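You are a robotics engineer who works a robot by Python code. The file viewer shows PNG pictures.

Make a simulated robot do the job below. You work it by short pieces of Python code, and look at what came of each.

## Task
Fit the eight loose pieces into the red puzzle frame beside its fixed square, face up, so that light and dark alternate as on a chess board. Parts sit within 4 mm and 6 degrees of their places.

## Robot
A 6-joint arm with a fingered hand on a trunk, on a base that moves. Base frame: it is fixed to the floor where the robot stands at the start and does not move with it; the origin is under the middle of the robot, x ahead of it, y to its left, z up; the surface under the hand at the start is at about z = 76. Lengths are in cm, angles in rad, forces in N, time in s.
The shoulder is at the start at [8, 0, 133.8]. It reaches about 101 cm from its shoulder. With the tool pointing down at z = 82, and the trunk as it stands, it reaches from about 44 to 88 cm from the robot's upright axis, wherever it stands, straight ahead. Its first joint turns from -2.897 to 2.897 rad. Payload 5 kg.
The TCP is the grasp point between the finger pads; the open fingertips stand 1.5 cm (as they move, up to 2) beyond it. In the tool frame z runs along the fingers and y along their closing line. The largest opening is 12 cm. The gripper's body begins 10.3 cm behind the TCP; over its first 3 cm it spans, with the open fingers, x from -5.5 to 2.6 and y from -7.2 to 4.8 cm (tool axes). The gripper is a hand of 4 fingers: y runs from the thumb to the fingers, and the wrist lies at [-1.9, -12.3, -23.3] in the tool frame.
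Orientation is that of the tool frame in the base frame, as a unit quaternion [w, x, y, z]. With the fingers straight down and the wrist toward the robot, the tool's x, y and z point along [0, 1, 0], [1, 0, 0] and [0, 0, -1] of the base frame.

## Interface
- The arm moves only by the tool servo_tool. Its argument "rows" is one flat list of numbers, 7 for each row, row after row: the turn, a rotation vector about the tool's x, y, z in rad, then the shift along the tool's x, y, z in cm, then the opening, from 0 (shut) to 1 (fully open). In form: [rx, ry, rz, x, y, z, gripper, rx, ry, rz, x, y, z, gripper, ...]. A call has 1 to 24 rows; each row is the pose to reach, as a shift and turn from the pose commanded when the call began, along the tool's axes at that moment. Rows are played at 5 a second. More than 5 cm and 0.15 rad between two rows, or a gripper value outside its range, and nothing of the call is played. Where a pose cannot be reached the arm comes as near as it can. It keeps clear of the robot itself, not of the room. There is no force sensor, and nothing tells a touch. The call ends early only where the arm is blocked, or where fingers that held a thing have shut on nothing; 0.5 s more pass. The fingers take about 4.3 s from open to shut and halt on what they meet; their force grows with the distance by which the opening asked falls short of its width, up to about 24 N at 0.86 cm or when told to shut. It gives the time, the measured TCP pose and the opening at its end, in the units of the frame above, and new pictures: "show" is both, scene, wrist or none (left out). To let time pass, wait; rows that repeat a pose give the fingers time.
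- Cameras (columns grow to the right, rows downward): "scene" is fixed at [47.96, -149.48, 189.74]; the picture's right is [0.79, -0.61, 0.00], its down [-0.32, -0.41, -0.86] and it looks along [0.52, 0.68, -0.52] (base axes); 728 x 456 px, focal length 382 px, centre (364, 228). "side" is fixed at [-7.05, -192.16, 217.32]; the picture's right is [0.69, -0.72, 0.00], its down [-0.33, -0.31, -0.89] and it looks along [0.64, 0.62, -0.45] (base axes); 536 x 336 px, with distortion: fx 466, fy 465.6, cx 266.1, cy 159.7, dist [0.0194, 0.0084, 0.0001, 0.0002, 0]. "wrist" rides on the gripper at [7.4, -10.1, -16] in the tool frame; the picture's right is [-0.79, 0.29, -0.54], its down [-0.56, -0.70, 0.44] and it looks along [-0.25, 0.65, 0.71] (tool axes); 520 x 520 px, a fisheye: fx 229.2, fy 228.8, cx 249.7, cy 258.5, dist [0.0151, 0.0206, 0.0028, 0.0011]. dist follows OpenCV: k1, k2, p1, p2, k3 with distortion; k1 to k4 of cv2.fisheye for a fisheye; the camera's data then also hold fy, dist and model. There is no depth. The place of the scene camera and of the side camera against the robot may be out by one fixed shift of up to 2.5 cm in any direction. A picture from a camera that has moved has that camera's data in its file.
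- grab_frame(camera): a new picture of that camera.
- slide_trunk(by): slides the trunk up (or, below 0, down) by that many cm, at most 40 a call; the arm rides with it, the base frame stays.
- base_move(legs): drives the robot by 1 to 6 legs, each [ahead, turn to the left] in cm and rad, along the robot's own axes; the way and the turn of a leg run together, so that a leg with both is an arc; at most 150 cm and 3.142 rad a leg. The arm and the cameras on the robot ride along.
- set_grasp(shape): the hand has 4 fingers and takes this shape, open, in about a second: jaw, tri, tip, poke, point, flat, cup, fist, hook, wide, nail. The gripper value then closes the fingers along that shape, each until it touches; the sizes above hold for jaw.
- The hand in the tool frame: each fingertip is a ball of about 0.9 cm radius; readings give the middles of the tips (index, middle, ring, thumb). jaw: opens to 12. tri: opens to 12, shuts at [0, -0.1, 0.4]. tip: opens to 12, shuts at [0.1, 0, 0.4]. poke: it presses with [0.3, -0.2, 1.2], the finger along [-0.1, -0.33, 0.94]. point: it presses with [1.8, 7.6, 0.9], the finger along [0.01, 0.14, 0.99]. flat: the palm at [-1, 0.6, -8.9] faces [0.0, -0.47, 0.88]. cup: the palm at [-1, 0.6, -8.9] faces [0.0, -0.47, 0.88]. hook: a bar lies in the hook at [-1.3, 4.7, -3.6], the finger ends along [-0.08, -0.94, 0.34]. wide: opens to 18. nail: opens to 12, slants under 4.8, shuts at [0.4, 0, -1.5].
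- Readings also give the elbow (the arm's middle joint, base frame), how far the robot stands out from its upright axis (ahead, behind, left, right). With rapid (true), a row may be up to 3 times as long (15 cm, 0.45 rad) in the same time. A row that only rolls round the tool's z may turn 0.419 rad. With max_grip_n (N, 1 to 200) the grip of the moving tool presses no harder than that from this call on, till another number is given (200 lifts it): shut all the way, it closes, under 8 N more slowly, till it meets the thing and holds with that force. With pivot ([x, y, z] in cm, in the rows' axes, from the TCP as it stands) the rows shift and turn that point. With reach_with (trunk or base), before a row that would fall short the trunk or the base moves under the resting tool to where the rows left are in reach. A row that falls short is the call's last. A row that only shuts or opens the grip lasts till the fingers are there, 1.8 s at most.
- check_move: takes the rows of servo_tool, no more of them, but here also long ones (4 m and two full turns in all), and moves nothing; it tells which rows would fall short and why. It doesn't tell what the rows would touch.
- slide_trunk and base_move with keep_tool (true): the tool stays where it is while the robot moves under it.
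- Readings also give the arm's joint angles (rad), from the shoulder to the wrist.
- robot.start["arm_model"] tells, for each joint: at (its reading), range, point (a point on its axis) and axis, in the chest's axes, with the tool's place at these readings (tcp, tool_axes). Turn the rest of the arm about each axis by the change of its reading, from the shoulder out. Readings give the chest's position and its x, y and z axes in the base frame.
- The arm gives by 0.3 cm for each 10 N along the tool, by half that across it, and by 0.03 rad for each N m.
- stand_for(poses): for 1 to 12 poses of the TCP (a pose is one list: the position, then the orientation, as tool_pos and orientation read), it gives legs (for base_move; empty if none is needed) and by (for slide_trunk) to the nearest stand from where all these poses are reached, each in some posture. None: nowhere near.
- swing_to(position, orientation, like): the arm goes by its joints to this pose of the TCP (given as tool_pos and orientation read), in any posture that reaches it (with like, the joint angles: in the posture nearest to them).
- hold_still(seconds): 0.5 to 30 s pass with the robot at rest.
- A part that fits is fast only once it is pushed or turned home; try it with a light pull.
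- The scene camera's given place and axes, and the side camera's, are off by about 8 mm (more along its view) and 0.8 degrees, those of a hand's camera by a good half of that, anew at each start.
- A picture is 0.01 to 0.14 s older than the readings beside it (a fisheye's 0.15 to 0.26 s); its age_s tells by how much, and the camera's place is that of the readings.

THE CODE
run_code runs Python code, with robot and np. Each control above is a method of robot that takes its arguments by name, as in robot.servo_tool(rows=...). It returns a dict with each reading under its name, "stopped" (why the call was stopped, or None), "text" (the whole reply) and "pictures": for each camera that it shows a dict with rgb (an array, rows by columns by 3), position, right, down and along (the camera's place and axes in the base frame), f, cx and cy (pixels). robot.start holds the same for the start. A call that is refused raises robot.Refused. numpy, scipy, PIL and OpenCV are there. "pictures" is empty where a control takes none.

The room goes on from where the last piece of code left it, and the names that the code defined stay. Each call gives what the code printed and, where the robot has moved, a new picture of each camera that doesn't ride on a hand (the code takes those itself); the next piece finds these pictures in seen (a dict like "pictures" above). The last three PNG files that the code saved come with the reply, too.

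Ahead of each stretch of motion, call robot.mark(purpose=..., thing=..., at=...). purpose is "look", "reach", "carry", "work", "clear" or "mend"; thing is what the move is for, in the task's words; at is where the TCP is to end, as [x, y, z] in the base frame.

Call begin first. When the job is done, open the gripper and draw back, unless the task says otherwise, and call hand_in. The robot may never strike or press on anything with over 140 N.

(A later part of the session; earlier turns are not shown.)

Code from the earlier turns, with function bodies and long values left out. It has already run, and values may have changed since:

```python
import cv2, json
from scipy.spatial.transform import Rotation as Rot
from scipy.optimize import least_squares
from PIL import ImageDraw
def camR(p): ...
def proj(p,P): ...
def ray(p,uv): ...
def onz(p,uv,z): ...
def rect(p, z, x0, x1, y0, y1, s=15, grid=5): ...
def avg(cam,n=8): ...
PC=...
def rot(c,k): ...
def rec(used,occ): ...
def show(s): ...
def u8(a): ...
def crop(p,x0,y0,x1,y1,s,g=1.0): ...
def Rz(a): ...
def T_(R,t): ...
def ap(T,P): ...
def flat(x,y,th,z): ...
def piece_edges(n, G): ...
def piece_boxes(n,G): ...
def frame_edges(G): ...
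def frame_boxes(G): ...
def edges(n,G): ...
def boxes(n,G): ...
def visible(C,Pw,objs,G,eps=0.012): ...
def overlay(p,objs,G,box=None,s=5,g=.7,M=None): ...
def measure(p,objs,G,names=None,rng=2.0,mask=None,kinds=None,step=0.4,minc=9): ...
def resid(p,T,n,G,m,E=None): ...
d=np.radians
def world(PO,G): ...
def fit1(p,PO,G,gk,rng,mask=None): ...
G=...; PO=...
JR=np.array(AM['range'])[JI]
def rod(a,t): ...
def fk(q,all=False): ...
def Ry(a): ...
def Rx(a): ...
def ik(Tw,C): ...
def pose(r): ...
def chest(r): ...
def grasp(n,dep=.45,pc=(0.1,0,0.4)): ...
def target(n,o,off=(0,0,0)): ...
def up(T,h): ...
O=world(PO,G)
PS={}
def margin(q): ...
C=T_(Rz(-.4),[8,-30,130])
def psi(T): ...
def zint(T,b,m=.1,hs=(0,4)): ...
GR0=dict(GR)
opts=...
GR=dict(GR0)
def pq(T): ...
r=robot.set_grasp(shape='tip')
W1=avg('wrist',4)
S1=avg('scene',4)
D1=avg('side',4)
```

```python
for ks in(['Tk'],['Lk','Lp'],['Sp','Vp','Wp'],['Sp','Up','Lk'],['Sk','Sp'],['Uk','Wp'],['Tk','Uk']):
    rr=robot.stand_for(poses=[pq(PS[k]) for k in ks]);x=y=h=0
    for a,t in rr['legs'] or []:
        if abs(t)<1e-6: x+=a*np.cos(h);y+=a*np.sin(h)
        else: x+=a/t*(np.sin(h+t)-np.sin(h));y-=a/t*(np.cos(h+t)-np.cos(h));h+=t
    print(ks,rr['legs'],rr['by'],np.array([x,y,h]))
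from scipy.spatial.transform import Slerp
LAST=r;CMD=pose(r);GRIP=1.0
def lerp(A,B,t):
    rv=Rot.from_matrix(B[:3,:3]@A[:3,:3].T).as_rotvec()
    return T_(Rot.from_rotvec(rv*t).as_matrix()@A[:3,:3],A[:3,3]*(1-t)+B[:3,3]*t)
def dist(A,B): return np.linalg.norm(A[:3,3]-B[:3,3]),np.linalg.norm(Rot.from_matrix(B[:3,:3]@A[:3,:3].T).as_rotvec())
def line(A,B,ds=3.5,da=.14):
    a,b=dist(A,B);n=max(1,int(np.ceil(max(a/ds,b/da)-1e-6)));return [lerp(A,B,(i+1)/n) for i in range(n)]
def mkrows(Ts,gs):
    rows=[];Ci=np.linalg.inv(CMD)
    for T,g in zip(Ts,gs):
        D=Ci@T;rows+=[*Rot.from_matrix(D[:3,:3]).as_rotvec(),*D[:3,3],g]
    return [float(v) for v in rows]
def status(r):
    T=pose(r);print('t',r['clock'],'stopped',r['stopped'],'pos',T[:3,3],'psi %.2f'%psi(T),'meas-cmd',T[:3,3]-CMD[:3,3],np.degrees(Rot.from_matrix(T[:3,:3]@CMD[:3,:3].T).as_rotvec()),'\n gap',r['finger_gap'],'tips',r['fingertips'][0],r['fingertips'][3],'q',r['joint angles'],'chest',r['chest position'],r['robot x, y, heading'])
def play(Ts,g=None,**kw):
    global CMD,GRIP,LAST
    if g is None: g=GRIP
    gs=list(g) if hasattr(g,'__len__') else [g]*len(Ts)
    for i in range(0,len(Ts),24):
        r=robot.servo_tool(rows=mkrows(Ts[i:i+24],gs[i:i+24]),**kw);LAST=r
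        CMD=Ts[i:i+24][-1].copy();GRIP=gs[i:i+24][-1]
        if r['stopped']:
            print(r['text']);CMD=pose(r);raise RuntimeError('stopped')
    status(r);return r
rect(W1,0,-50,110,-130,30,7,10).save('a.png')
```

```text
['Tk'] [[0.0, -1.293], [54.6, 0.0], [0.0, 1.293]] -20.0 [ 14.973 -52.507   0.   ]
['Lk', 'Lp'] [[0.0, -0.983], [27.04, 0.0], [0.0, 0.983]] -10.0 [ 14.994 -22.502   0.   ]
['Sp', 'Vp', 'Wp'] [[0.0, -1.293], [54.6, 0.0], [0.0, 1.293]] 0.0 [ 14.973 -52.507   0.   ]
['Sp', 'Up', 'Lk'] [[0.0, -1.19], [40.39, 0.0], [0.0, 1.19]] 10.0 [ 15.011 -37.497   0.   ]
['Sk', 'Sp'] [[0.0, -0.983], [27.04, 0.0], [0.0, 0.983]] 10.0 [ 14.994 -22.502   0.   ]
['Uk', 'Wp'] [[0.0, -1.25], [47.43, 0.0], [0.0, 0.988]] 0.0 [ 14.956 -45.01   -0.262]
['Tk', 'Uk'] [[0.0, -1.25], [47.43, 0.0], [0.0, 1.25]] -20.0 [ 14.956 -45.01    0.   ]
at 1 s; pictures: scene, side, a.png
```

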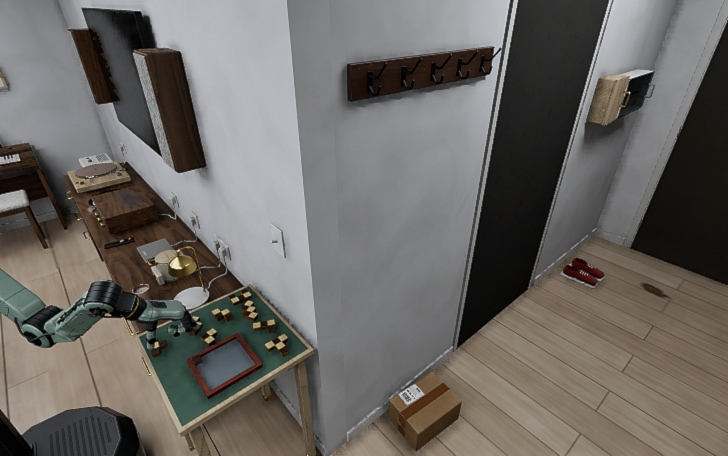

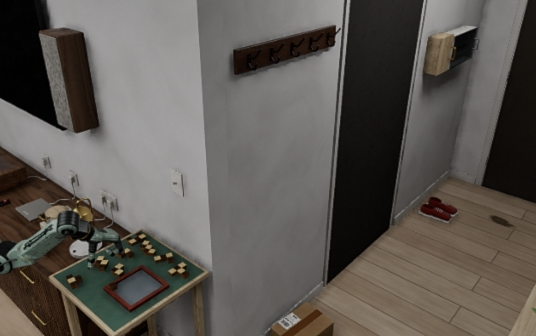

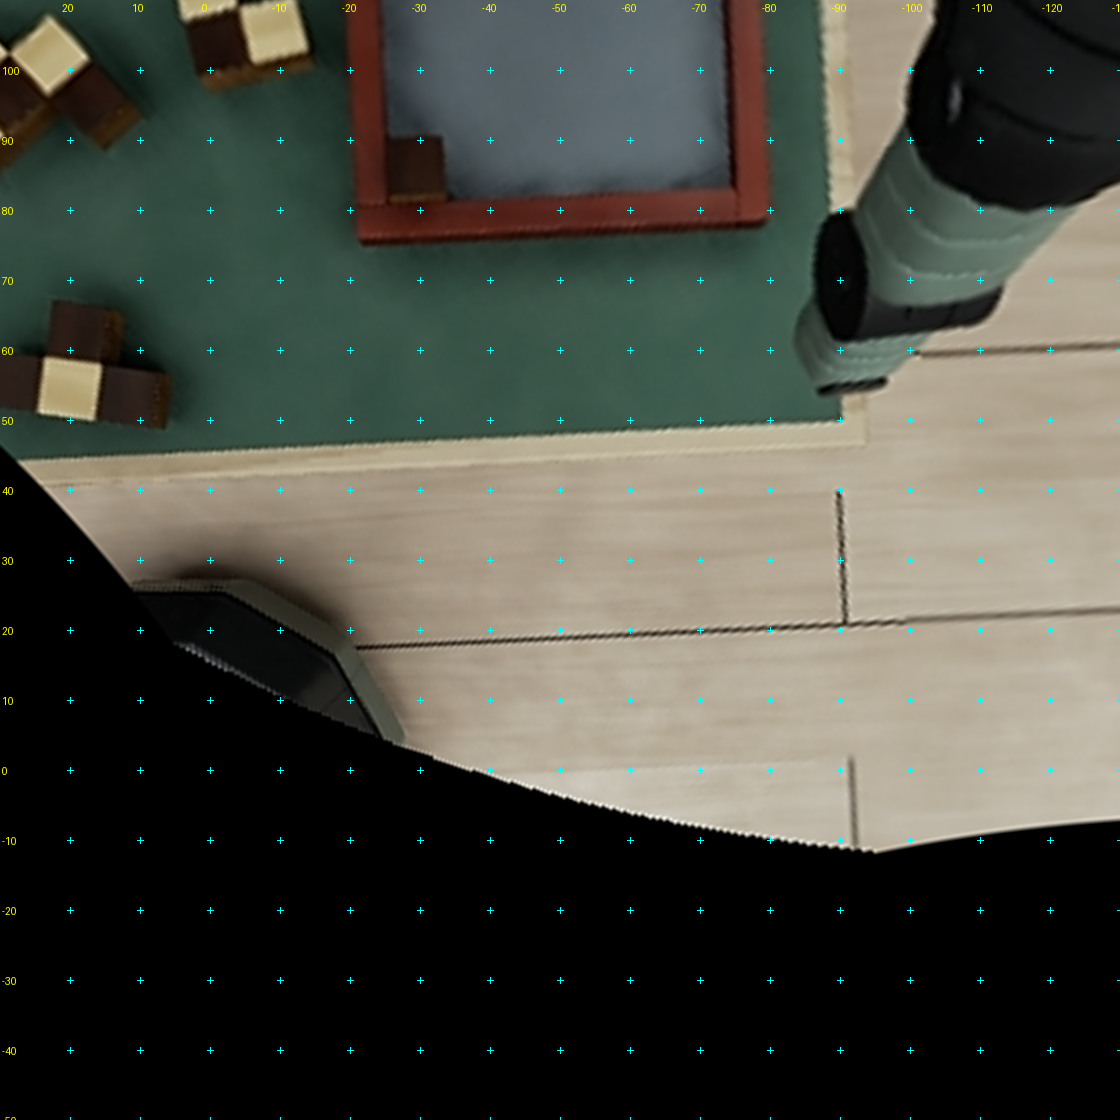

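```python
RD=np.array([[0,1,0],[1,0,0],[0,0,-1.]])
A=T_(Rz(d(22))@RD,[70,-38,92])
def basepath(legs):
    x=y=h=0;out=[]
    for a,t in legs:
        for i in range(10):
            x+=a/10*np.cos(h+t/20);y+=a/10*np.sin(h+t/20);h+=t/10;out.append((x,y,h))
    return out
LEGS=[[0,-1.4],[26.3,0],[11.8,1.4]]
ms=[margin(ik(A,T_(Rz(h),[x,y,133.8]))) for x,y,h in basepath(LEGS)];print(basepath(LEGS)[-1],min(ms))
assert min(ms)>.1
VIEWS=[dict(p=W1,T=pose(LAST),r=LAST,grp=0)]
robot.mark(purpose='reach',thing='L-shaped loose piece',at=[85.6,-34.5,77.9])
Ts=line(CMD,A,2.0);play(Ts,np.linspace(1,.36,len(Ts)+1)[1:])
W2=avg('wrist',6);VIEWS.append(dict(p=W2,T=pose(LAST),r=LAST,grp=0))
for v in VIEWS:
    Tc=T_(camR(v['p']).T,v['p']['position']);print(np.linalg.inv(v['T'])@Tc)
overlay(W2,world(PO,G),G,(0,80,360,480),3).save('a.png')
```

```text
(np.float64(12.782856355447073), np.float64(-32.91903578350067), 1.6653345369377348e-16) 0.23390174019347842
t 3.6 stopped None pos [ 70.04 -38.09  91.88] psi 22.02 meas-cmd [ 0.04 -0.09 -0.12] [-0.19   0.128  0.016] 
 gap 8.31 tips [0.12, 6.0, 0.46] [0.05, -3.62, 0.42] q [0.712, 0.885, 0.0, 0.923, 0.562, -1.489, -1.052] chest [-0.01, -0.08, 133.81] [-0.05, -0.17, 0.005]
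[[ -0.789  -0.56   -0.252   7.293]
 [  0.287  -0.7     0.654  -9.933]
 [ -0.543   0.444   0.713 -16.056]
 [  0.      0.      0.      1.   ]]
[[ -0.788  -0.56   -0.255   7.572]
 [  0.286  -0.7     0.654  -9.986]
 [ -0.545   0.443   0.712 -16.054]
 [  0.      0.      0.      1.   ]]
at 5 s; pictures: scene, side, a.png
```

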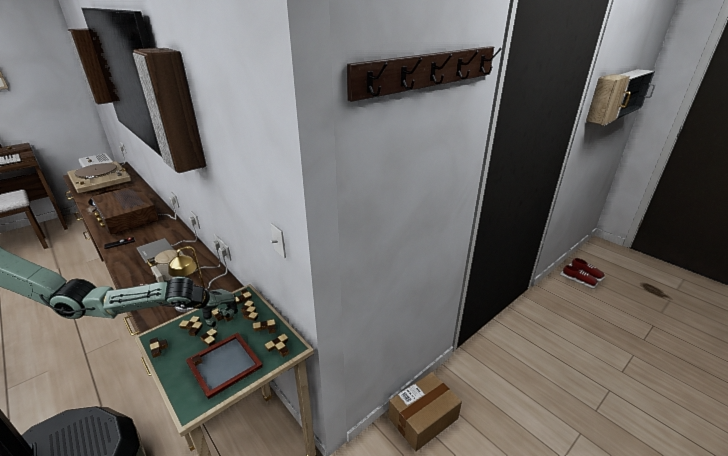

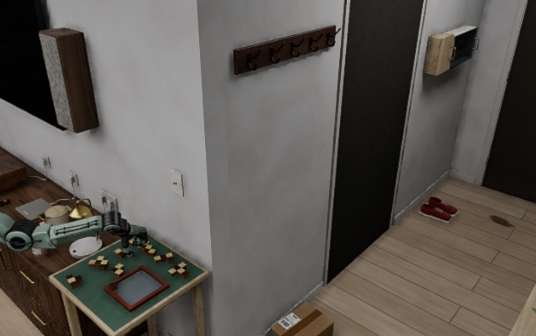

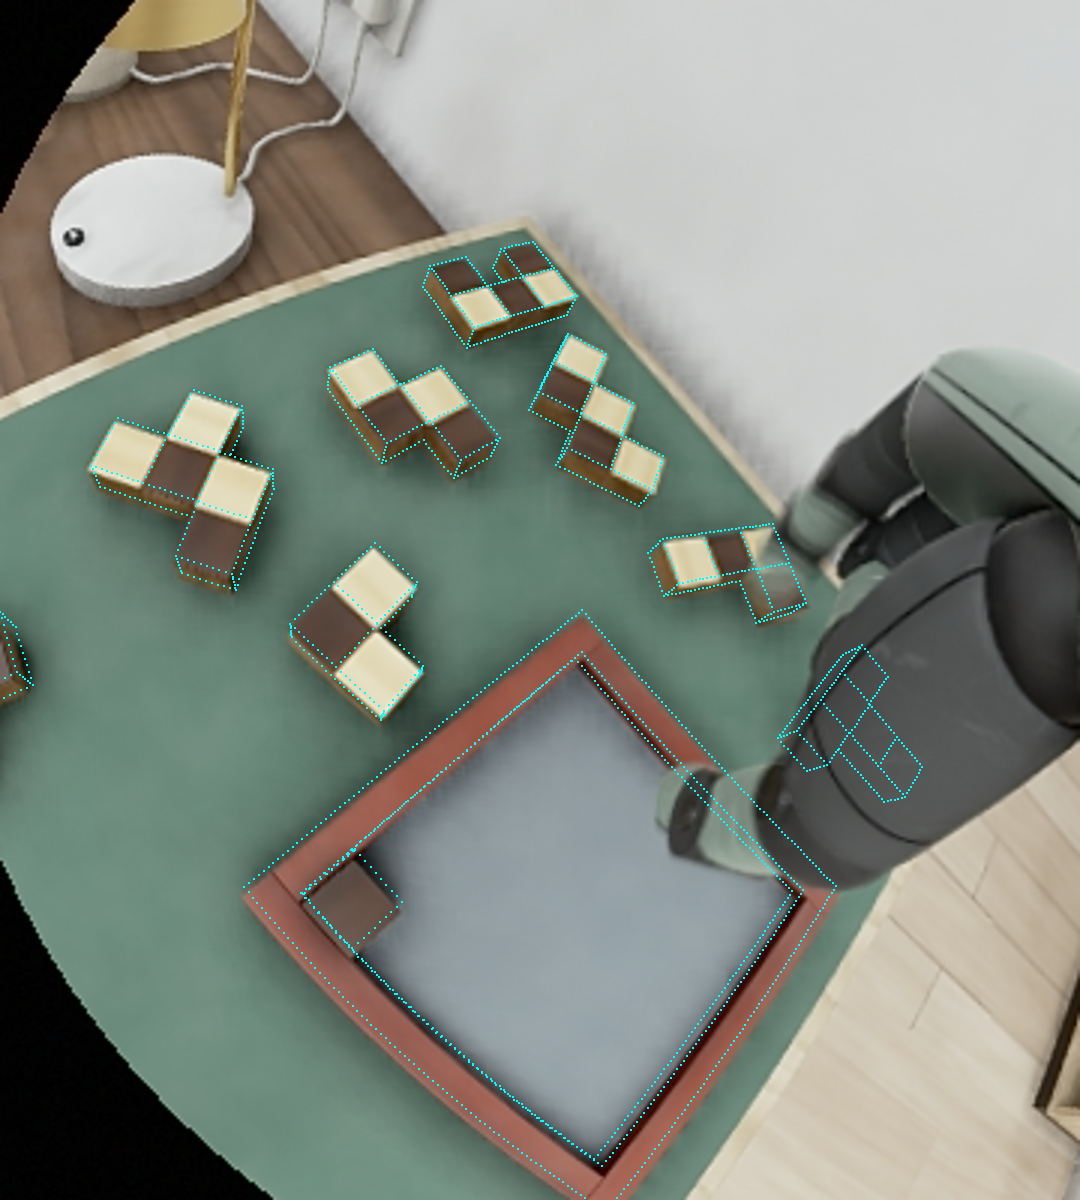

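```python
W2=avg('wrist',6);VIEWS[-1]['p']=W2
TC=T_(Rot.from_matrix(np.array([[-.7885,.2865,-.544],[-.56,-.70,.4435],[-.2535,.654,.7125]]).T).as_matrix(),[7.4,-10.1,-16])
def camT(p): return T_(Rot.from_matrix(camR(p).T).as_matrix(),p['position'])
print(np.linalg.inv(pose(LAST))@camT(W2),np.linalg.inv(CMD)@camT(W2),sep='\n')
r=robot.base_move(legs=LEGS,keep_tool=True);LAST=r;print(r['text']);status(r)
if not r['stopped']:
    r=robot.slide_trunk(by=9,keep_tool=True);LAST=r;status(r)
W3=avg('wrist',6);VIEWS.append(dict(p=W3,T=pose(LAST),r=LAST,grp=1))
print(np.linalg.inv(pose(LAST))@camT(W3))
overlay(W3,world(PO,G),G,(0,80,360,520),3).save('a.png')
```

```text
[[ -0.788  -0.56   -0.255   7.576]
 [  0.286  -0.7     0.654  -9.995]
 [ -0.545   0.443   0.712 -16.054]
 [  0.      0.      0.      1.   ]]
[[ -0.787  -0.561  -0.256   7.511]
 [  0.288  -0.701   0.652  -9.94 ]
 [ -0.546   0.439   0.714 -15.95 ]
 [  0.      0.      0.      1.   ]]
clock: 33.0
tool_pos: [70.12, -38.56, 91.92]
orientation: [-0.001, 0.561, 0.828, 0.002]
finger_gap: 4.51
shape: tip
fingertips: [[-0.02, 3.15, 0.49], [-1.28, -0.5, -5.46], [-3.26, -0.85, -6.49], [-0.02, -3.2, 0.29]]
joint angles: [0.349, 0.209, 0.0, 2.115, 0.412, -1.784, -0.499]
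elbow: [33.39, -36.25, 94.68]
trunk travel left (down, up): [-61.7, 22.3]
robot x, y, heading: [13.77, -32.71, 0.023]
stands out: [62.0, 29.6, 33.8, 33.8]
chest position: [13.83, -32.67, 133.66]
chest axes: [[0.9996, 0.0266, 0.0], [-0.0266, 0.9996, 0.0001], [0.0, -0.0001, 1.0]]
t 33.0 stopped None pos [ 70.12 -38.56  91.92] psi 21.76 meas-cmd [ 0.12 -0.56 -0.08] [ 0.254 -0.033 -0.238] 
 gap 4.51 tips [-0.02, 3.15, 0.49] [-0.02, -3.2, 0.29] q [0.349, 0.209, 0.0, 2.115, 0.412, -1.784, -0.499] chest [13.83, -32.67, 133.66] [13.77, -32.71, 0.023]
t 34.9 stopped None pos [ 70.14 -38.58  91.87] psi 21.76 meas-cmd [ 0.14 -0.58 -0.13] [ 0.254 -0.033 -0.238] 
 gap 4.51 tips [-0.02, 3.15, 0.49] [-0.02, -3.2, 0.29] q [0.349, 0.101, 0.0, 1.965, 0.401, -1.546, -0.602] chest [13.68, -32.5, 142.48] [13.77, -32.71, 0.023]
[[ -0.79   -0.558  -0.252   7.433]
 [  0.288  -0.702   0.652  -9.879]
 [ -0.541   0.443   0.715 -16.043]
 [  0.      0.      0.      1.   ]]
at 35 s; pictures: scene, side, a.png
```

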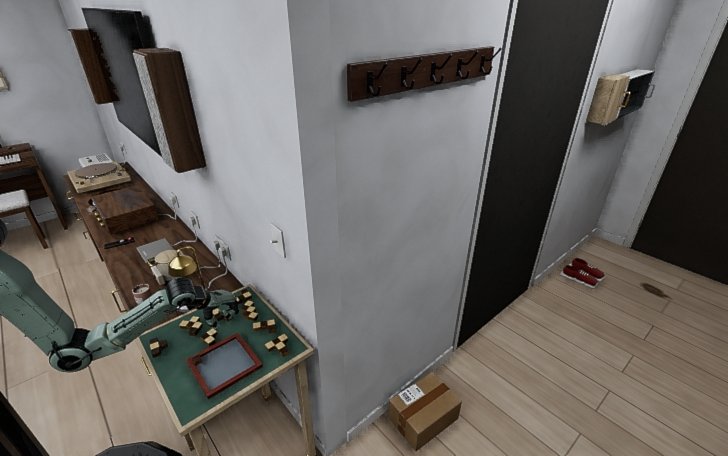

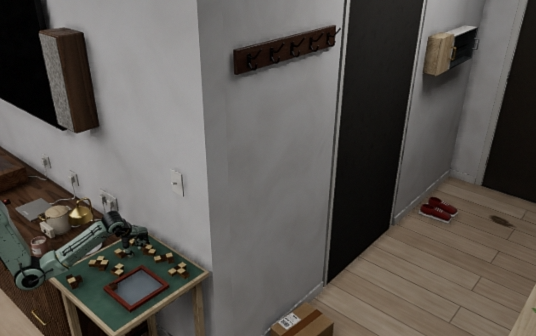

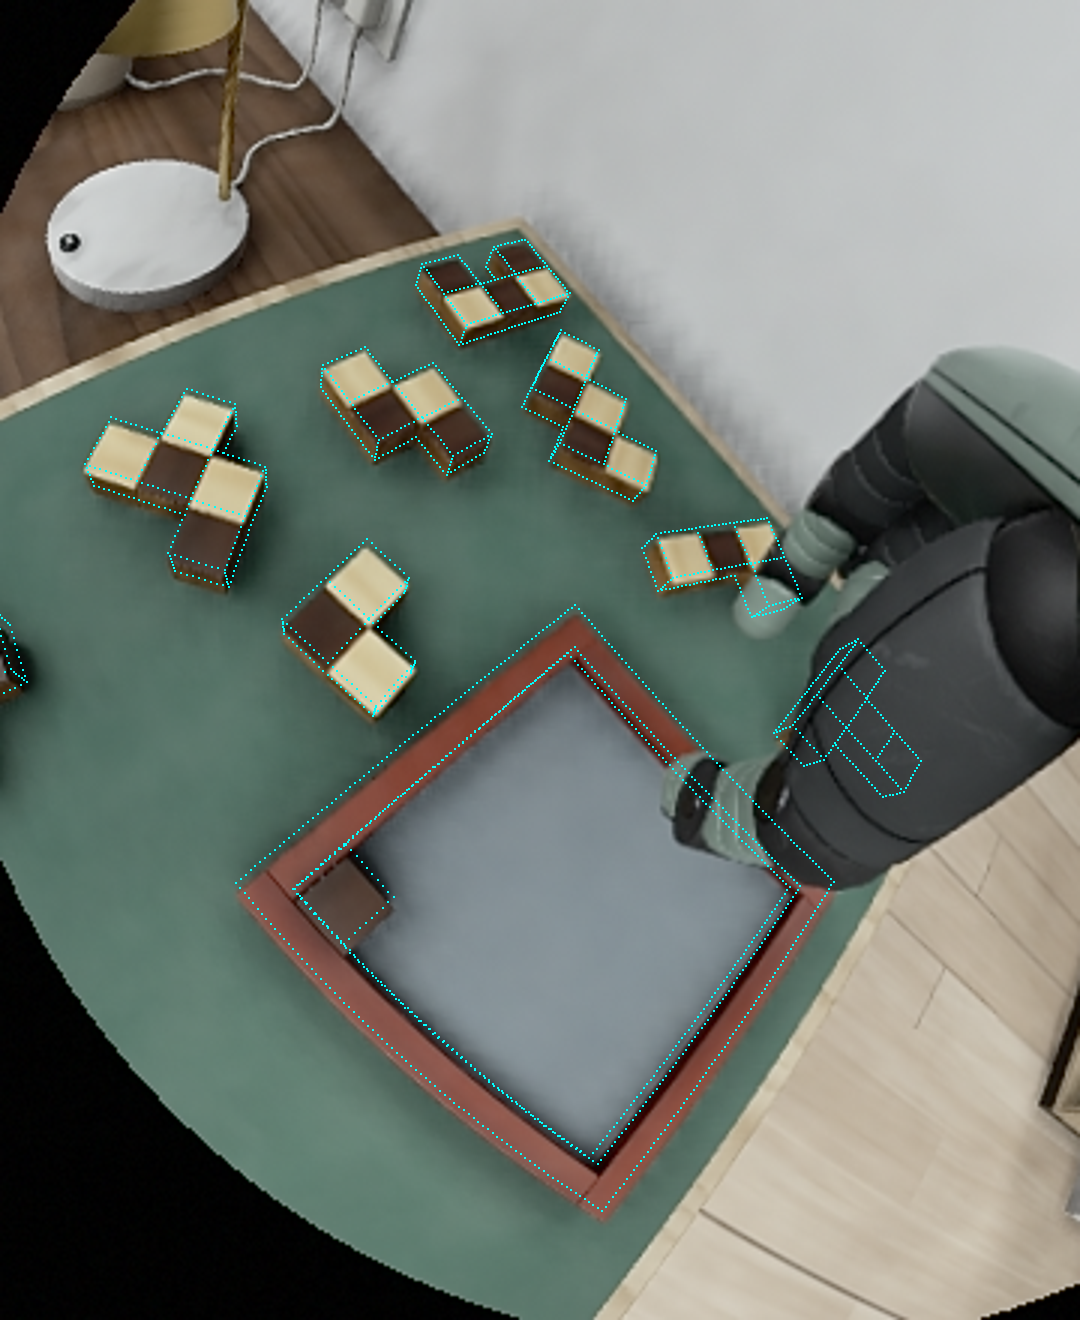

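```python
INTR={k:W3[k] for k in('f','fy','cx','cy','dist','model')}
def mkcam(T,rgb=None): return dict(INTR,position=T[:3,3],right=T[:3,0],down=T[:3,1],along=T[:3,2],rgb=rgb)
def ex(x): return T_(Rot.from_rotvec(x[3:6]).as_matrix(),x[:3])
def lg(T): return np.r_[T[:3,3],Rot.from_matrix(T[:3,:3]).as_rotvec()]
inv=np.linalg.inv
XC=TC.copy()
sph=np.random.RandomState(0).randn(120,3);sph/=np.linalg.norm(sph,axis=1,keepdims=True)
def handmask(tips):
    c=mkcam(XC);m=np.zeros((520,520),np.uint8);I=np.array(tips[0]);Th=np.array(tips[3])
    cv2.fillPoly(m,[np.array([(520,200),(330,190),(305,198),(270,235),(264,262),(275,275),(263,290),(262,315),(249,335),(249,365),(275,382),(305,376),(350,345),(380,420),(440,450),(520,450)],np.int32)],1)
    def hull(L,extra=[]):
        q=np.concatenate([proj(c,np.array(a)+r*sph) for a,r in L]+[np.array(extra,float).reshape(-1,2)]);cv2.fillConvexPoly(m,cv2.convexHull(np.round(q).astype(np.int32)),1)
    I2=I+[0.1,min(1.5,6.9-I[1]),-1.5];T2=Th+[0,-max(0,min(1.2,(6.5+Th[1])*.35)),-1.9]
    hull([(I,1.2),(I2,1.3)]);hull([(I2,1.3)],[(268,240),(290,262)])
    hull([(Th,1.2),(T2,1.35)]);hull([(T2,1.35)],[(262,325),(258,372)])
    return m>0
def toolprior(v): return lerp(v['T'],camT(v['p'])@inv(TC),.5)
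ST={n+'0':dict(n=n,x=np.array(PO[n],float),on='table') for n in PC if n!='#'};ST['frame0']=dict(n='frame',x=np.array(PO['frame'],float),on='self')
CUR={s['n']:k for k,s in ST.items()}
G.update(du=0.,dh=0.)
def stT(s,G,x=None):
    x=s['x'] if x is None else x
    return flat(*x,G['zt']+{'table':G['H'],'self':0,'floor':G['H']+G['ff']}[s['on']])
def objsof(cur,G,X=None):
    o={n:stT(ST[k],G,None if X is None else X.get(k)) for n,k in cur.items()}
    o['#']=o['frame']@T_(np.eye(3),[-2.5*G['P']+G['du'],-2.5*G['P']+G['du'],G['ff']+G['H']+G['dh']]);return o
def prep(v,tips=None):
    v['cur']=dict(CUR);v['tips']=tips or v['r']['fingertips'];v['mask']=handmask(v['tips']);v['C']=toolprior(v)@XC
def vobjs(v):
    o=objsof(v['cur'],G)
    if v.get('held'): o[v['held']]=v['C']@v['HC']
    return o
def vmeasure(v,rng):
    v['M']=measure(mkcam(v['C'],v['p']['rgb']),vobjs(v),G,rng=rng,mask=v['mask'])
def EA(G):
    o={}
    for n in list(PC)+['frame']:
        E=edges(n,G);o[n]=(np.array([e[0] for e in E]),np.array([e[1] for e in E]))
    return o
def rob(r,s=.2): return np.sign(r)*s*np.sqrt(np.log1p((r/s)**2))
SP=np.r_[[.08]*3,[d(.15)]*3];SPX=.35
def locate(v,rngs=(4,3,2,1.5,1.2),skip=()):
    E=EA(G);o=objsof(v['cur'],G)
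    for rng in rngs:
        vmeasure(v,rng);C0=v['C'];tp=inv(toolprior(v))
        def f(x):
            C=C0@ex(x);c=mkcam(C)
            return np.concatenate([rob(resid(c,o[n],n,G,m,E[n]),rng*.2)/SPX for n,m in v['M'].items() if n in o and n not in skip]+[lg(tp@C@inv(XC))/SP/2])
        r=least_squares(f,np.zeros(6),x_scale=SP);v['C']=C0@ex(r.x)
    return len(r.fun),np.median(np.abs(r.fun))*SPX
TIPOBS=[]
def BA(gk,views=None,fitX=True):
    global XC
    from scipy.sparse import lil_matrix
    views=views or VIEWS;keys=sorted({k for v in views for k in v['cur'].values()});ng=len(gk);n0=ng+6+3*len(keys)
    g0=np.array([G[k] for k in gk]);X0=XC.copy()
    def unp(x):
        G2=dict(G);G2.update(zip(gk,g0+x[:ng]));return G2,X0@ex(x[ng:ng+6]),{k:ST[k]['x']+x[ng+6+3*i:ng+9+3*i] for i,k in enumerate(keys)}
    def fv(v,G2,X,S,E,xv):
        C=v['C']@ex(xv);c=mkcam(C);o=objsof(v['cur'],G2,S)
        return np.concatenate([resid(c,o[n],n,G2,m,E[n])/SPX for n,m in v['M'].items() if n in o]+[lg(inv(toolprior(v))@C@inv(X))/SP])
    def fg(G2,X,x):
        c=mkcam(X);return np.concatenate([lg(inv(TC)@X)/np.r_[[.3]*3,[d(.4)]*3],x[:n0]/3,x[ng:ng+6]*(0 if fitX else 1e5)]+[(proj(c,a)-b)/s for a,b,s in TIPOBS])
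    x=np.zeros(n0+6*len(views))
    for it in range(4):
        def full(x):
            G2,X,S=unp(x);E=EA(G2);return [fv(v,G2,X,S,E,x[n0+6*i:n0+6*i+6]) for i,v in enumerate(views)]+[fg(G2,X,x)]
        R=full(x);r0=np.concatenate(R);ix=np.cumsum([0]+[len(a) for a in R]);J=np.zeros((len(r0),len(x)));h=1e-5
        for j in range(n0):
            y=x.copy();y[j]+=h;J[:,j]=(np.concatenate(full(y))-r0)/h
        for j in range(6):
            y=x.copy();y[n0+j::6]+=h;D=(np.concatenate(full(y))-r0)/h
            for i in range(len(views)): J[ix[i]:ix[i+1],n0+6*i+j]=D[ix[i]:ix[i+1]]
        w=np.ones(len(r0))
        for i in range(len(views)): sl=slice(ix[i],ix[i+1]-6);w[sl]=1/(1+(r0[sl]*SPX/.25)**2)
        Hh=J.T@(J*w[:,None]);x=x-np.linalg.solve(Hh,J.T@(w*r0))
    G2,XC,S=unp(x);G.update(G2)
    for k in keys: ST[k]['x']=S[k]
    for i,v in enumerate(views): v['C']=v['C']@ex(x[n0+6*i:n0+6*i+6])
    sd=np.sqrt(np.diag(inv(Hh)))
    print('BA med',np.round([np.median(np.abs(a))*SPX for a in R[:-1]],2),{k:'%.3f(%.3f)'%(G[k],s) for k,s in zip(gk,sd)},'\n cam in tool',XC[:3,3],'tcp shift',lg(XC@inv(TC))[:3],np.degrees(lg(XC@inv(TC))[3:]))
def vshow(v,box=(0,80,360,520),s=3,M=False,g=.7,extra=None):
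    im=overlay(mkcam(v['C'],v['p']['rgb']),vobjs(v),G,box,s,g,v['M'] if M else None);dr=ImageDraw.Draw(im)
    for c in cv2.findContours(v['mask'].astype(np.uint8),cv2.RETR_LIST,cv2.CHAIN_APPROX_NONE)[0]:
        for u,w in (c[::2,0]+.5-box[:2])*s: dr.point([u,w],fill=(255,255,0))
    c=mkcam(XC)
    for t in(v['tips'][0],v['tips'][3]):
        a=np.array(t)-XC[:3,3];a/=np.linalg.norm(a);b=np.cross(a,[1,0,0]);b/=np.linalg.norm(b);e=np.cross(a,b);an=np.linspace(0,6.28,40)[:,None]
        for u,w in (proj(c,t+.9*(b*np.cos(an)+e*np.sin(an)))+.5-box[:2])*s: dr.rectangle([u-.5,w-.5,u+.5,w+.5],fill=(255,60,0))
    return im
prep(VIEWS[0]);prep(VIEWS[1],LAST['fingertips']);prep(VIEWS[2])
for v in VIEWS: print(locate(v))
GK=['P','g','H','zt','fin','fw','fh','ff','bl','du','dh']
for rng in(2,1.5,1.2):
    for v in VIEWS: vmeasure(v,rng)
    BA(GK)
for v in VIEWS: e=lg(inv(toolprior(v))@v['C']@inv(XC));print(e[:3],np.degrees(e[3:]))
vshow(VIEWS[2]).save('a.png');vshow(VIEWS[2],(190,230,310,380),8).save('b.png');vshow(VIEWS[0],(180,210,320,420),6).save('c.png')
```

```text
(1240, np.float64(0.0810522646271283))
(1007, np.float64(0.1001404539719346))
(1016, np.float64(0.10639310268926432))
BA med [0.09 0.08 0.09] {'P': '2.755(0.020)', 'g': '0.044(0.005)', 'H': '1.841(0.021)', 'zt': '76.797(0.386)', 'fin': '8.339(0.059)', 'fw': '1.534(0.012)', 'fh': '1.736(0.057)', 'ff': '0.708(0.057)', 'bl': '0.082(0.015)', 'du': '0.010(0.019)', 'dh': '0.189(0.089)'} 
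 cam in tool [  7.414  -9.709 -15.985] tcp shift [-0.006  0.301  0.062] [0.128 0.188 0.415]
BA med [0.09 0.08 0.09] {'P': '2.750(0.020)', 'g': '0.042(0.005)', 'H': '1.831(0.020)', 'zt': '76.883(0.385)', 'fin': '8.331(0.059)', 'fw': '1.537(0.012)', 'fh': '1.670(0.047)', 'ff': '0.650(0.047)', 'bl': '0.082(0.016)', 'du': '-0.016(0.021)', 'dh': '0.268(0.093)'} 
 cam in tool [  7.406  -9.738 -15.991] tcp shift [-0.01   0.276  0.055] [0.106 0.214 0.429]
BA med [0.09 0.08 0.09] {'P': '2.749(0.020)', 'g': '0.043(0.005)', 'H': '1.830(0.020)', 'zt': '76.897(0.384)', 'fin': '8.329(0.059)', 'fw': '1.536(0.012)', 'fh': '1.667(0.046)', 'ff': '0.648(0.046)', 'bl': '0.084(0.016)', 'du': '-0.016(0.021)', 'dh': '0.262(0.092)'} 
 cam in tool [  7.404  -9.748 -15.992] tcp shift [-0.01   0.27   0.053] [0.096 0.214 0.422]
[-0.065  0.012  0.009] [ 0.072 -0.037  0.033]
[-0.036 -0.01   0.049] [-0.057  0.042  0.01 ]
[ 0.102  0.023 -0.057] [0.022 0.024 0.028]
at 35 s; pictures: a.png, b.png, c.png
```

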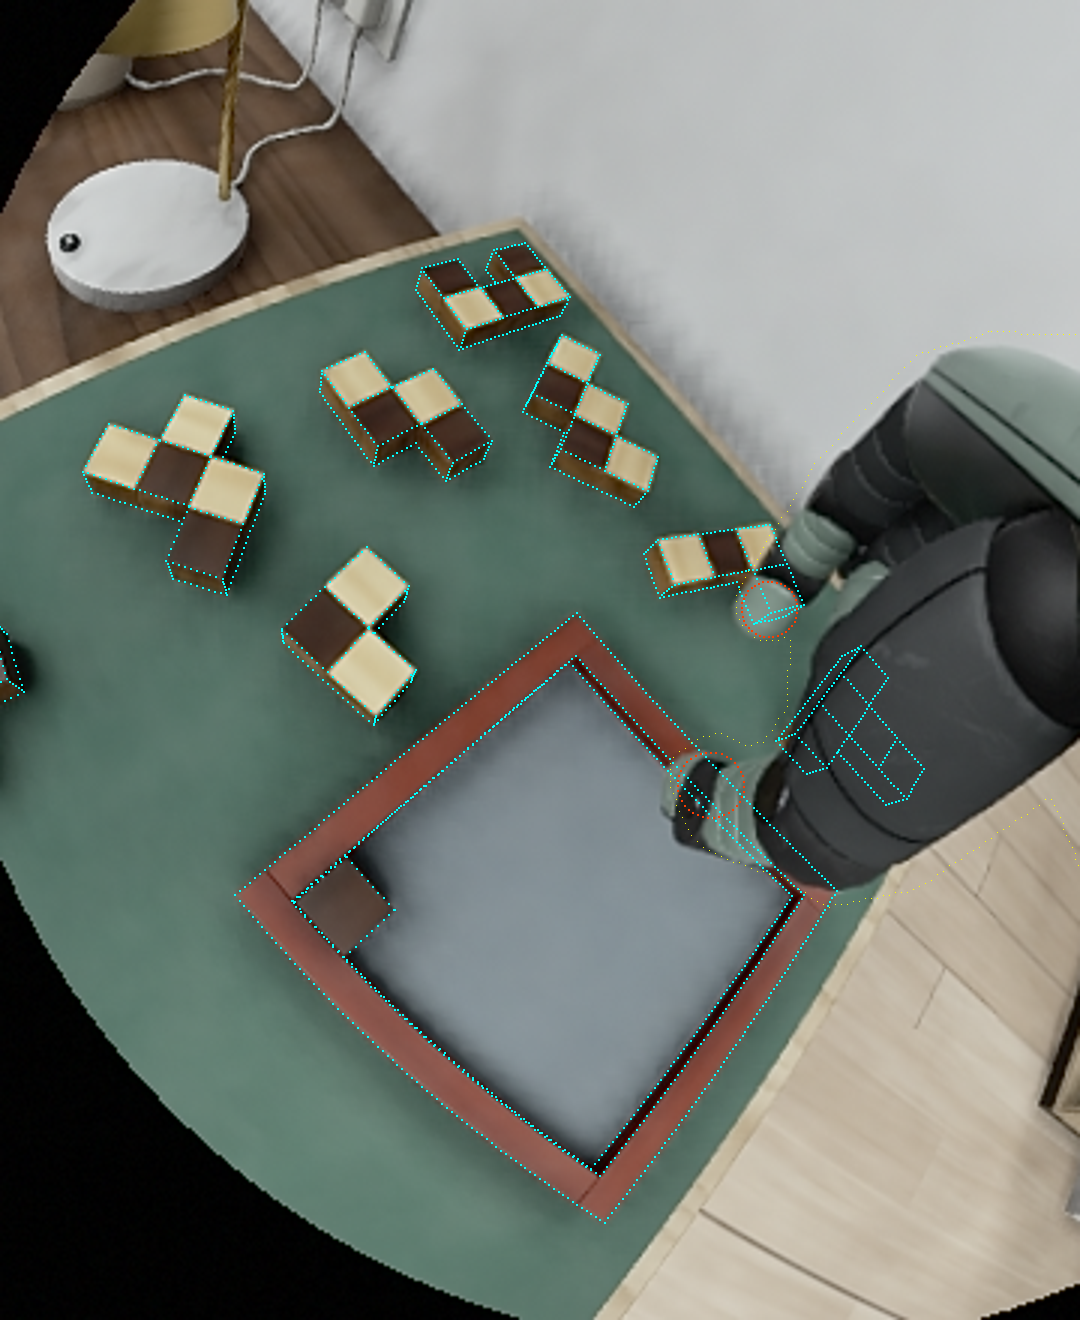

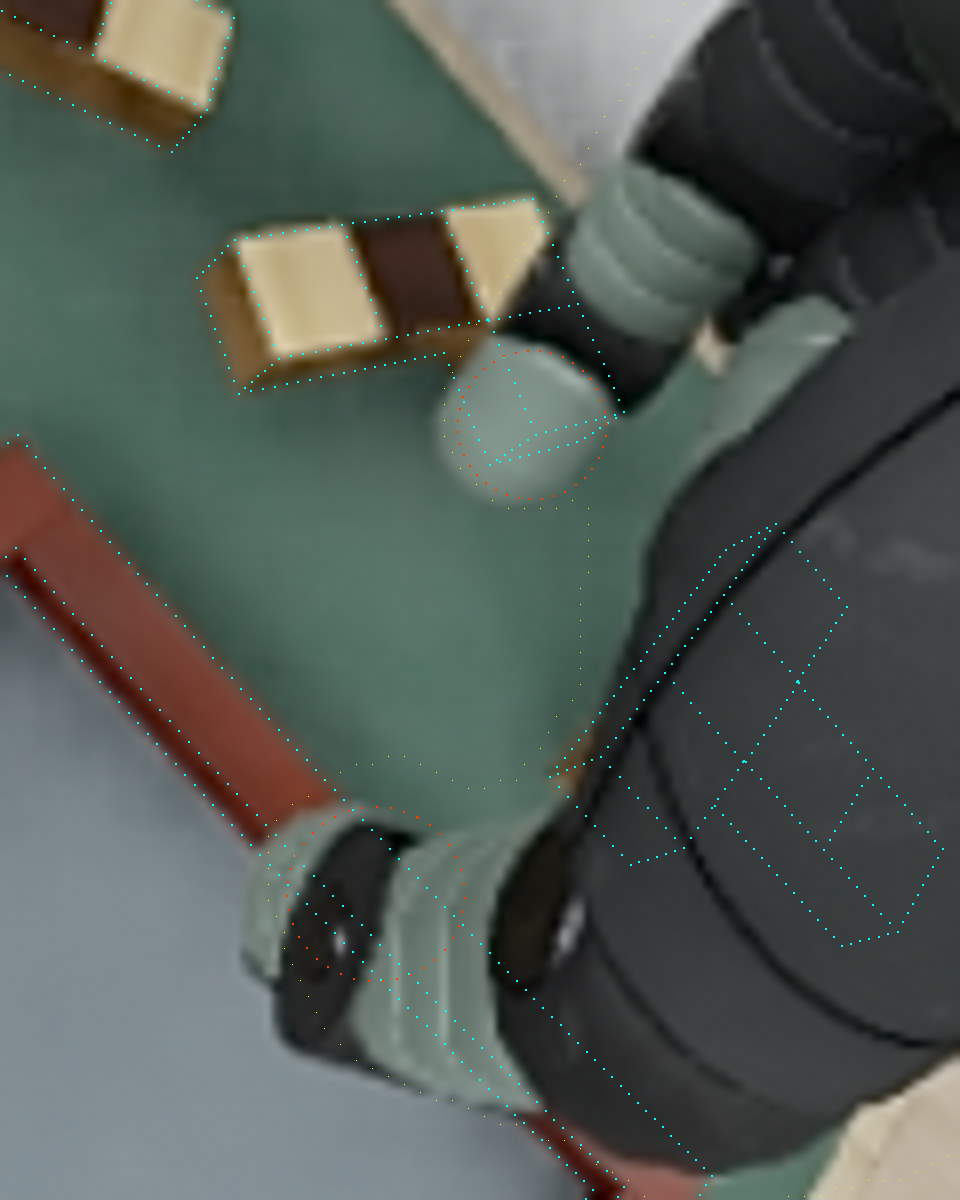

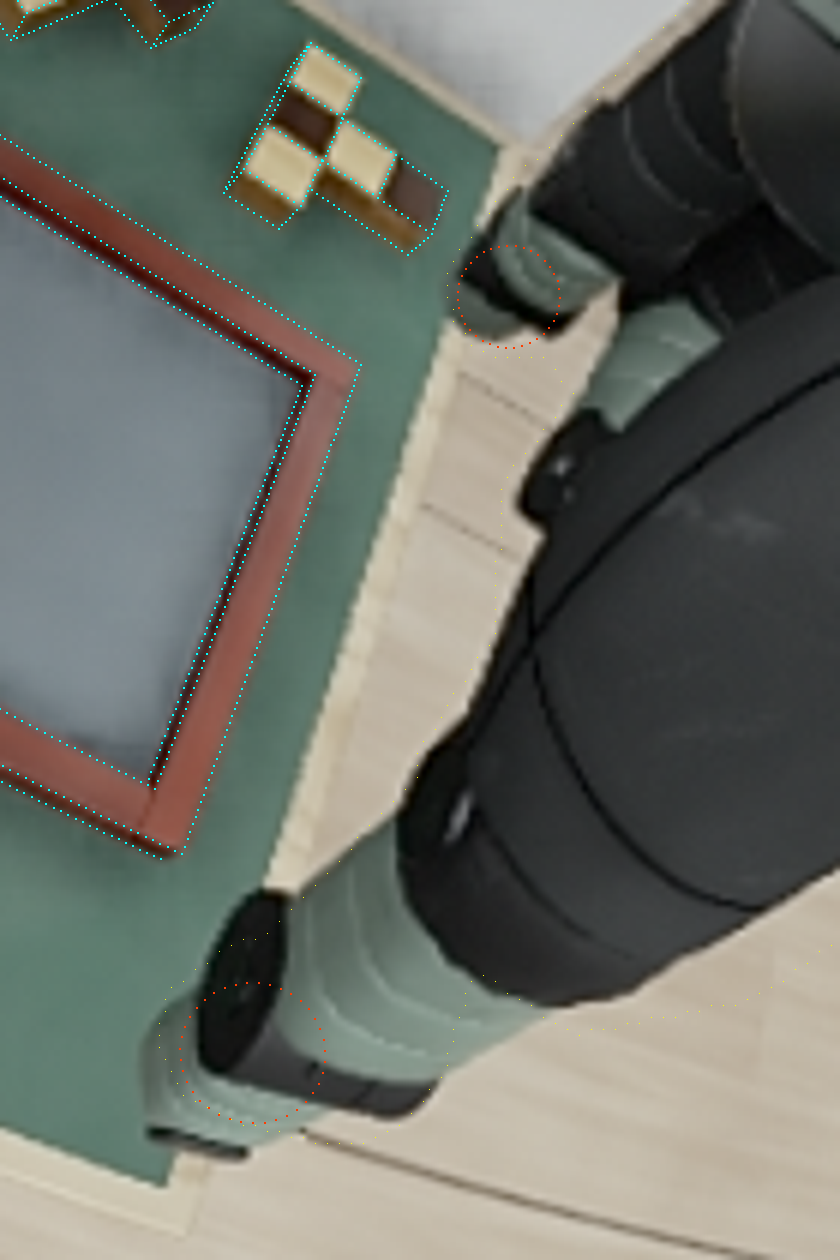

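```python
def toolest(v): return v['C']@inv(XC)
def view(held=None,n=5,skip=()):
    p=avg('wrist',n);v=dict(p=p,T=pose(LAST),r=LAST,CMD=CMD.copy());prep(v)
    if held: v['held'],v['HC']=held
    print('locate',locate(v,skip=skip));VIEWS.append(v);return v
def werr(A,B): return np.r_[A[:3,3]-B[:3,3],np.degrees(Rot.from_matrix(A[:3,:3]@B[:3,:3].T).as_rotvec())]
def check(Ts,C=None):
    C=chest(LAST) if C is None else C
    ms=[margin(ik(T,C)) for T in Ts];print('rows',len(Ts),'min margin %.2f at %d'%(min(ms),int(np.argmin(ms))));return min(ms)
CMD=toolest(VIEWS[-1])
PCN=(0,-.03,.41)
A=objsof(CUR,G)['L']@grasp('L',.5,PCN)
Ts=line(CMD,up(A,4.5),2.2);assert check(Ts)>.08
robot.mark(purpose='reach',thing='L-shaped loose piece',at=A[:3,3].tolist())
play(Ts,.33)
v=view()
for rng in(1.5,1.2):
    for w in VIEWS: vmeasure(w,rng)
    BA(GK)
for w in VIEWS: print(werr(toolest(w),w['T']),werr(toolest(w),camT(w['p'])@inv(TC)))
print('vs cmd',werr(toolest(v),CMD))
vshow(v).save('a.png');vshow(v,(150,220,310,380),7).save('b.png')
```

```text
rows 8 min margin 0.43 at 7
t 37.0 stopped None pos [ 84.86 -34.82  83.32] psi 67.17 meas-cmd [ 0.099 -0.075  0.189] [-0.099 -0.051  0.137] 
 gap 3.83 tips [-0.06, 2.88, 0.53] [0.05, -3.0, 0.28] q [0.253, 0.518, 0.0, 1.091, 0.62, -1.358, -1.515] chest [13.77, -32.62, 142.37] [13.76, -32.71, 0.023]
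locate (791, np.float64(0.10665995590312788))
BA med [0.09 0.08 0.09 0.1 ] {'P': '2.761(0.012)', 'g': '0.042(0.004)', 'H': '1.853(0.014)', 'zt': '76.847(0.324)', 'fin': '8.371(0.036)', 'fw': '1.539(0.008)', 'fh': '1.716(0.027)', 'ff': '0.679(0.027)', 'bl': '0.081(0.014)', 'du': '-0.019(0.017)', 'dh': '0.260(0.093)'} 
 cam in tool [  7.253  -9.373 -16.134] tcp shift [-0.148  0.648 -0.085] [0.104 0.236 0.381]
BA med [0.09 0.08 0.09 0.1 ] {'P': '2.761(0.012)', 'g': '0.042(0.004)', 'H': '1.852(0.014)', 'zt': '76.846(0.324)', 'fin': '8.371(0.036)', 'fw': '1.540(0.008)', 'fh': '1.702(0.026)', 'ff': '0.667(0.027)', 'bl': '0.083(0.014)', 'du': '-0.019(0.017)', 'dh': '0.260(0.089)'} 
 cam in tool [  7.244  -9.37  -16.128] tcp shift [-0.153  0.655 -0.08 ] [0.097 0.242 0.371]
[ 0.081 -0.044  0.058 -0.018  0.096 -0.046] [-0.088  0.03   0.017 -0.11   0.081 -0.091]
[ 0.051 -0.006 -0.026 -0.006 -0.05  -0.062] [ 0.007 -0.191 -0.092  0.045 -0.002 -0.046]
[ 0.069  0.114  0.043  0.01   0.156 -0.083] [-0.055 -0.021  0.055 -0.082 -0.086 -0.067]
[-0.097  0.013 -0.009 -0.003  0.141  0.094] [ 0.032  0.104 -0.045  0.118  0.082  0.172]
vs cmd [ 0.002 -0.061  0.18  -0.102  0.09   0.231]
at 37 s; pictures: scene, side, a.png, b.png
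```

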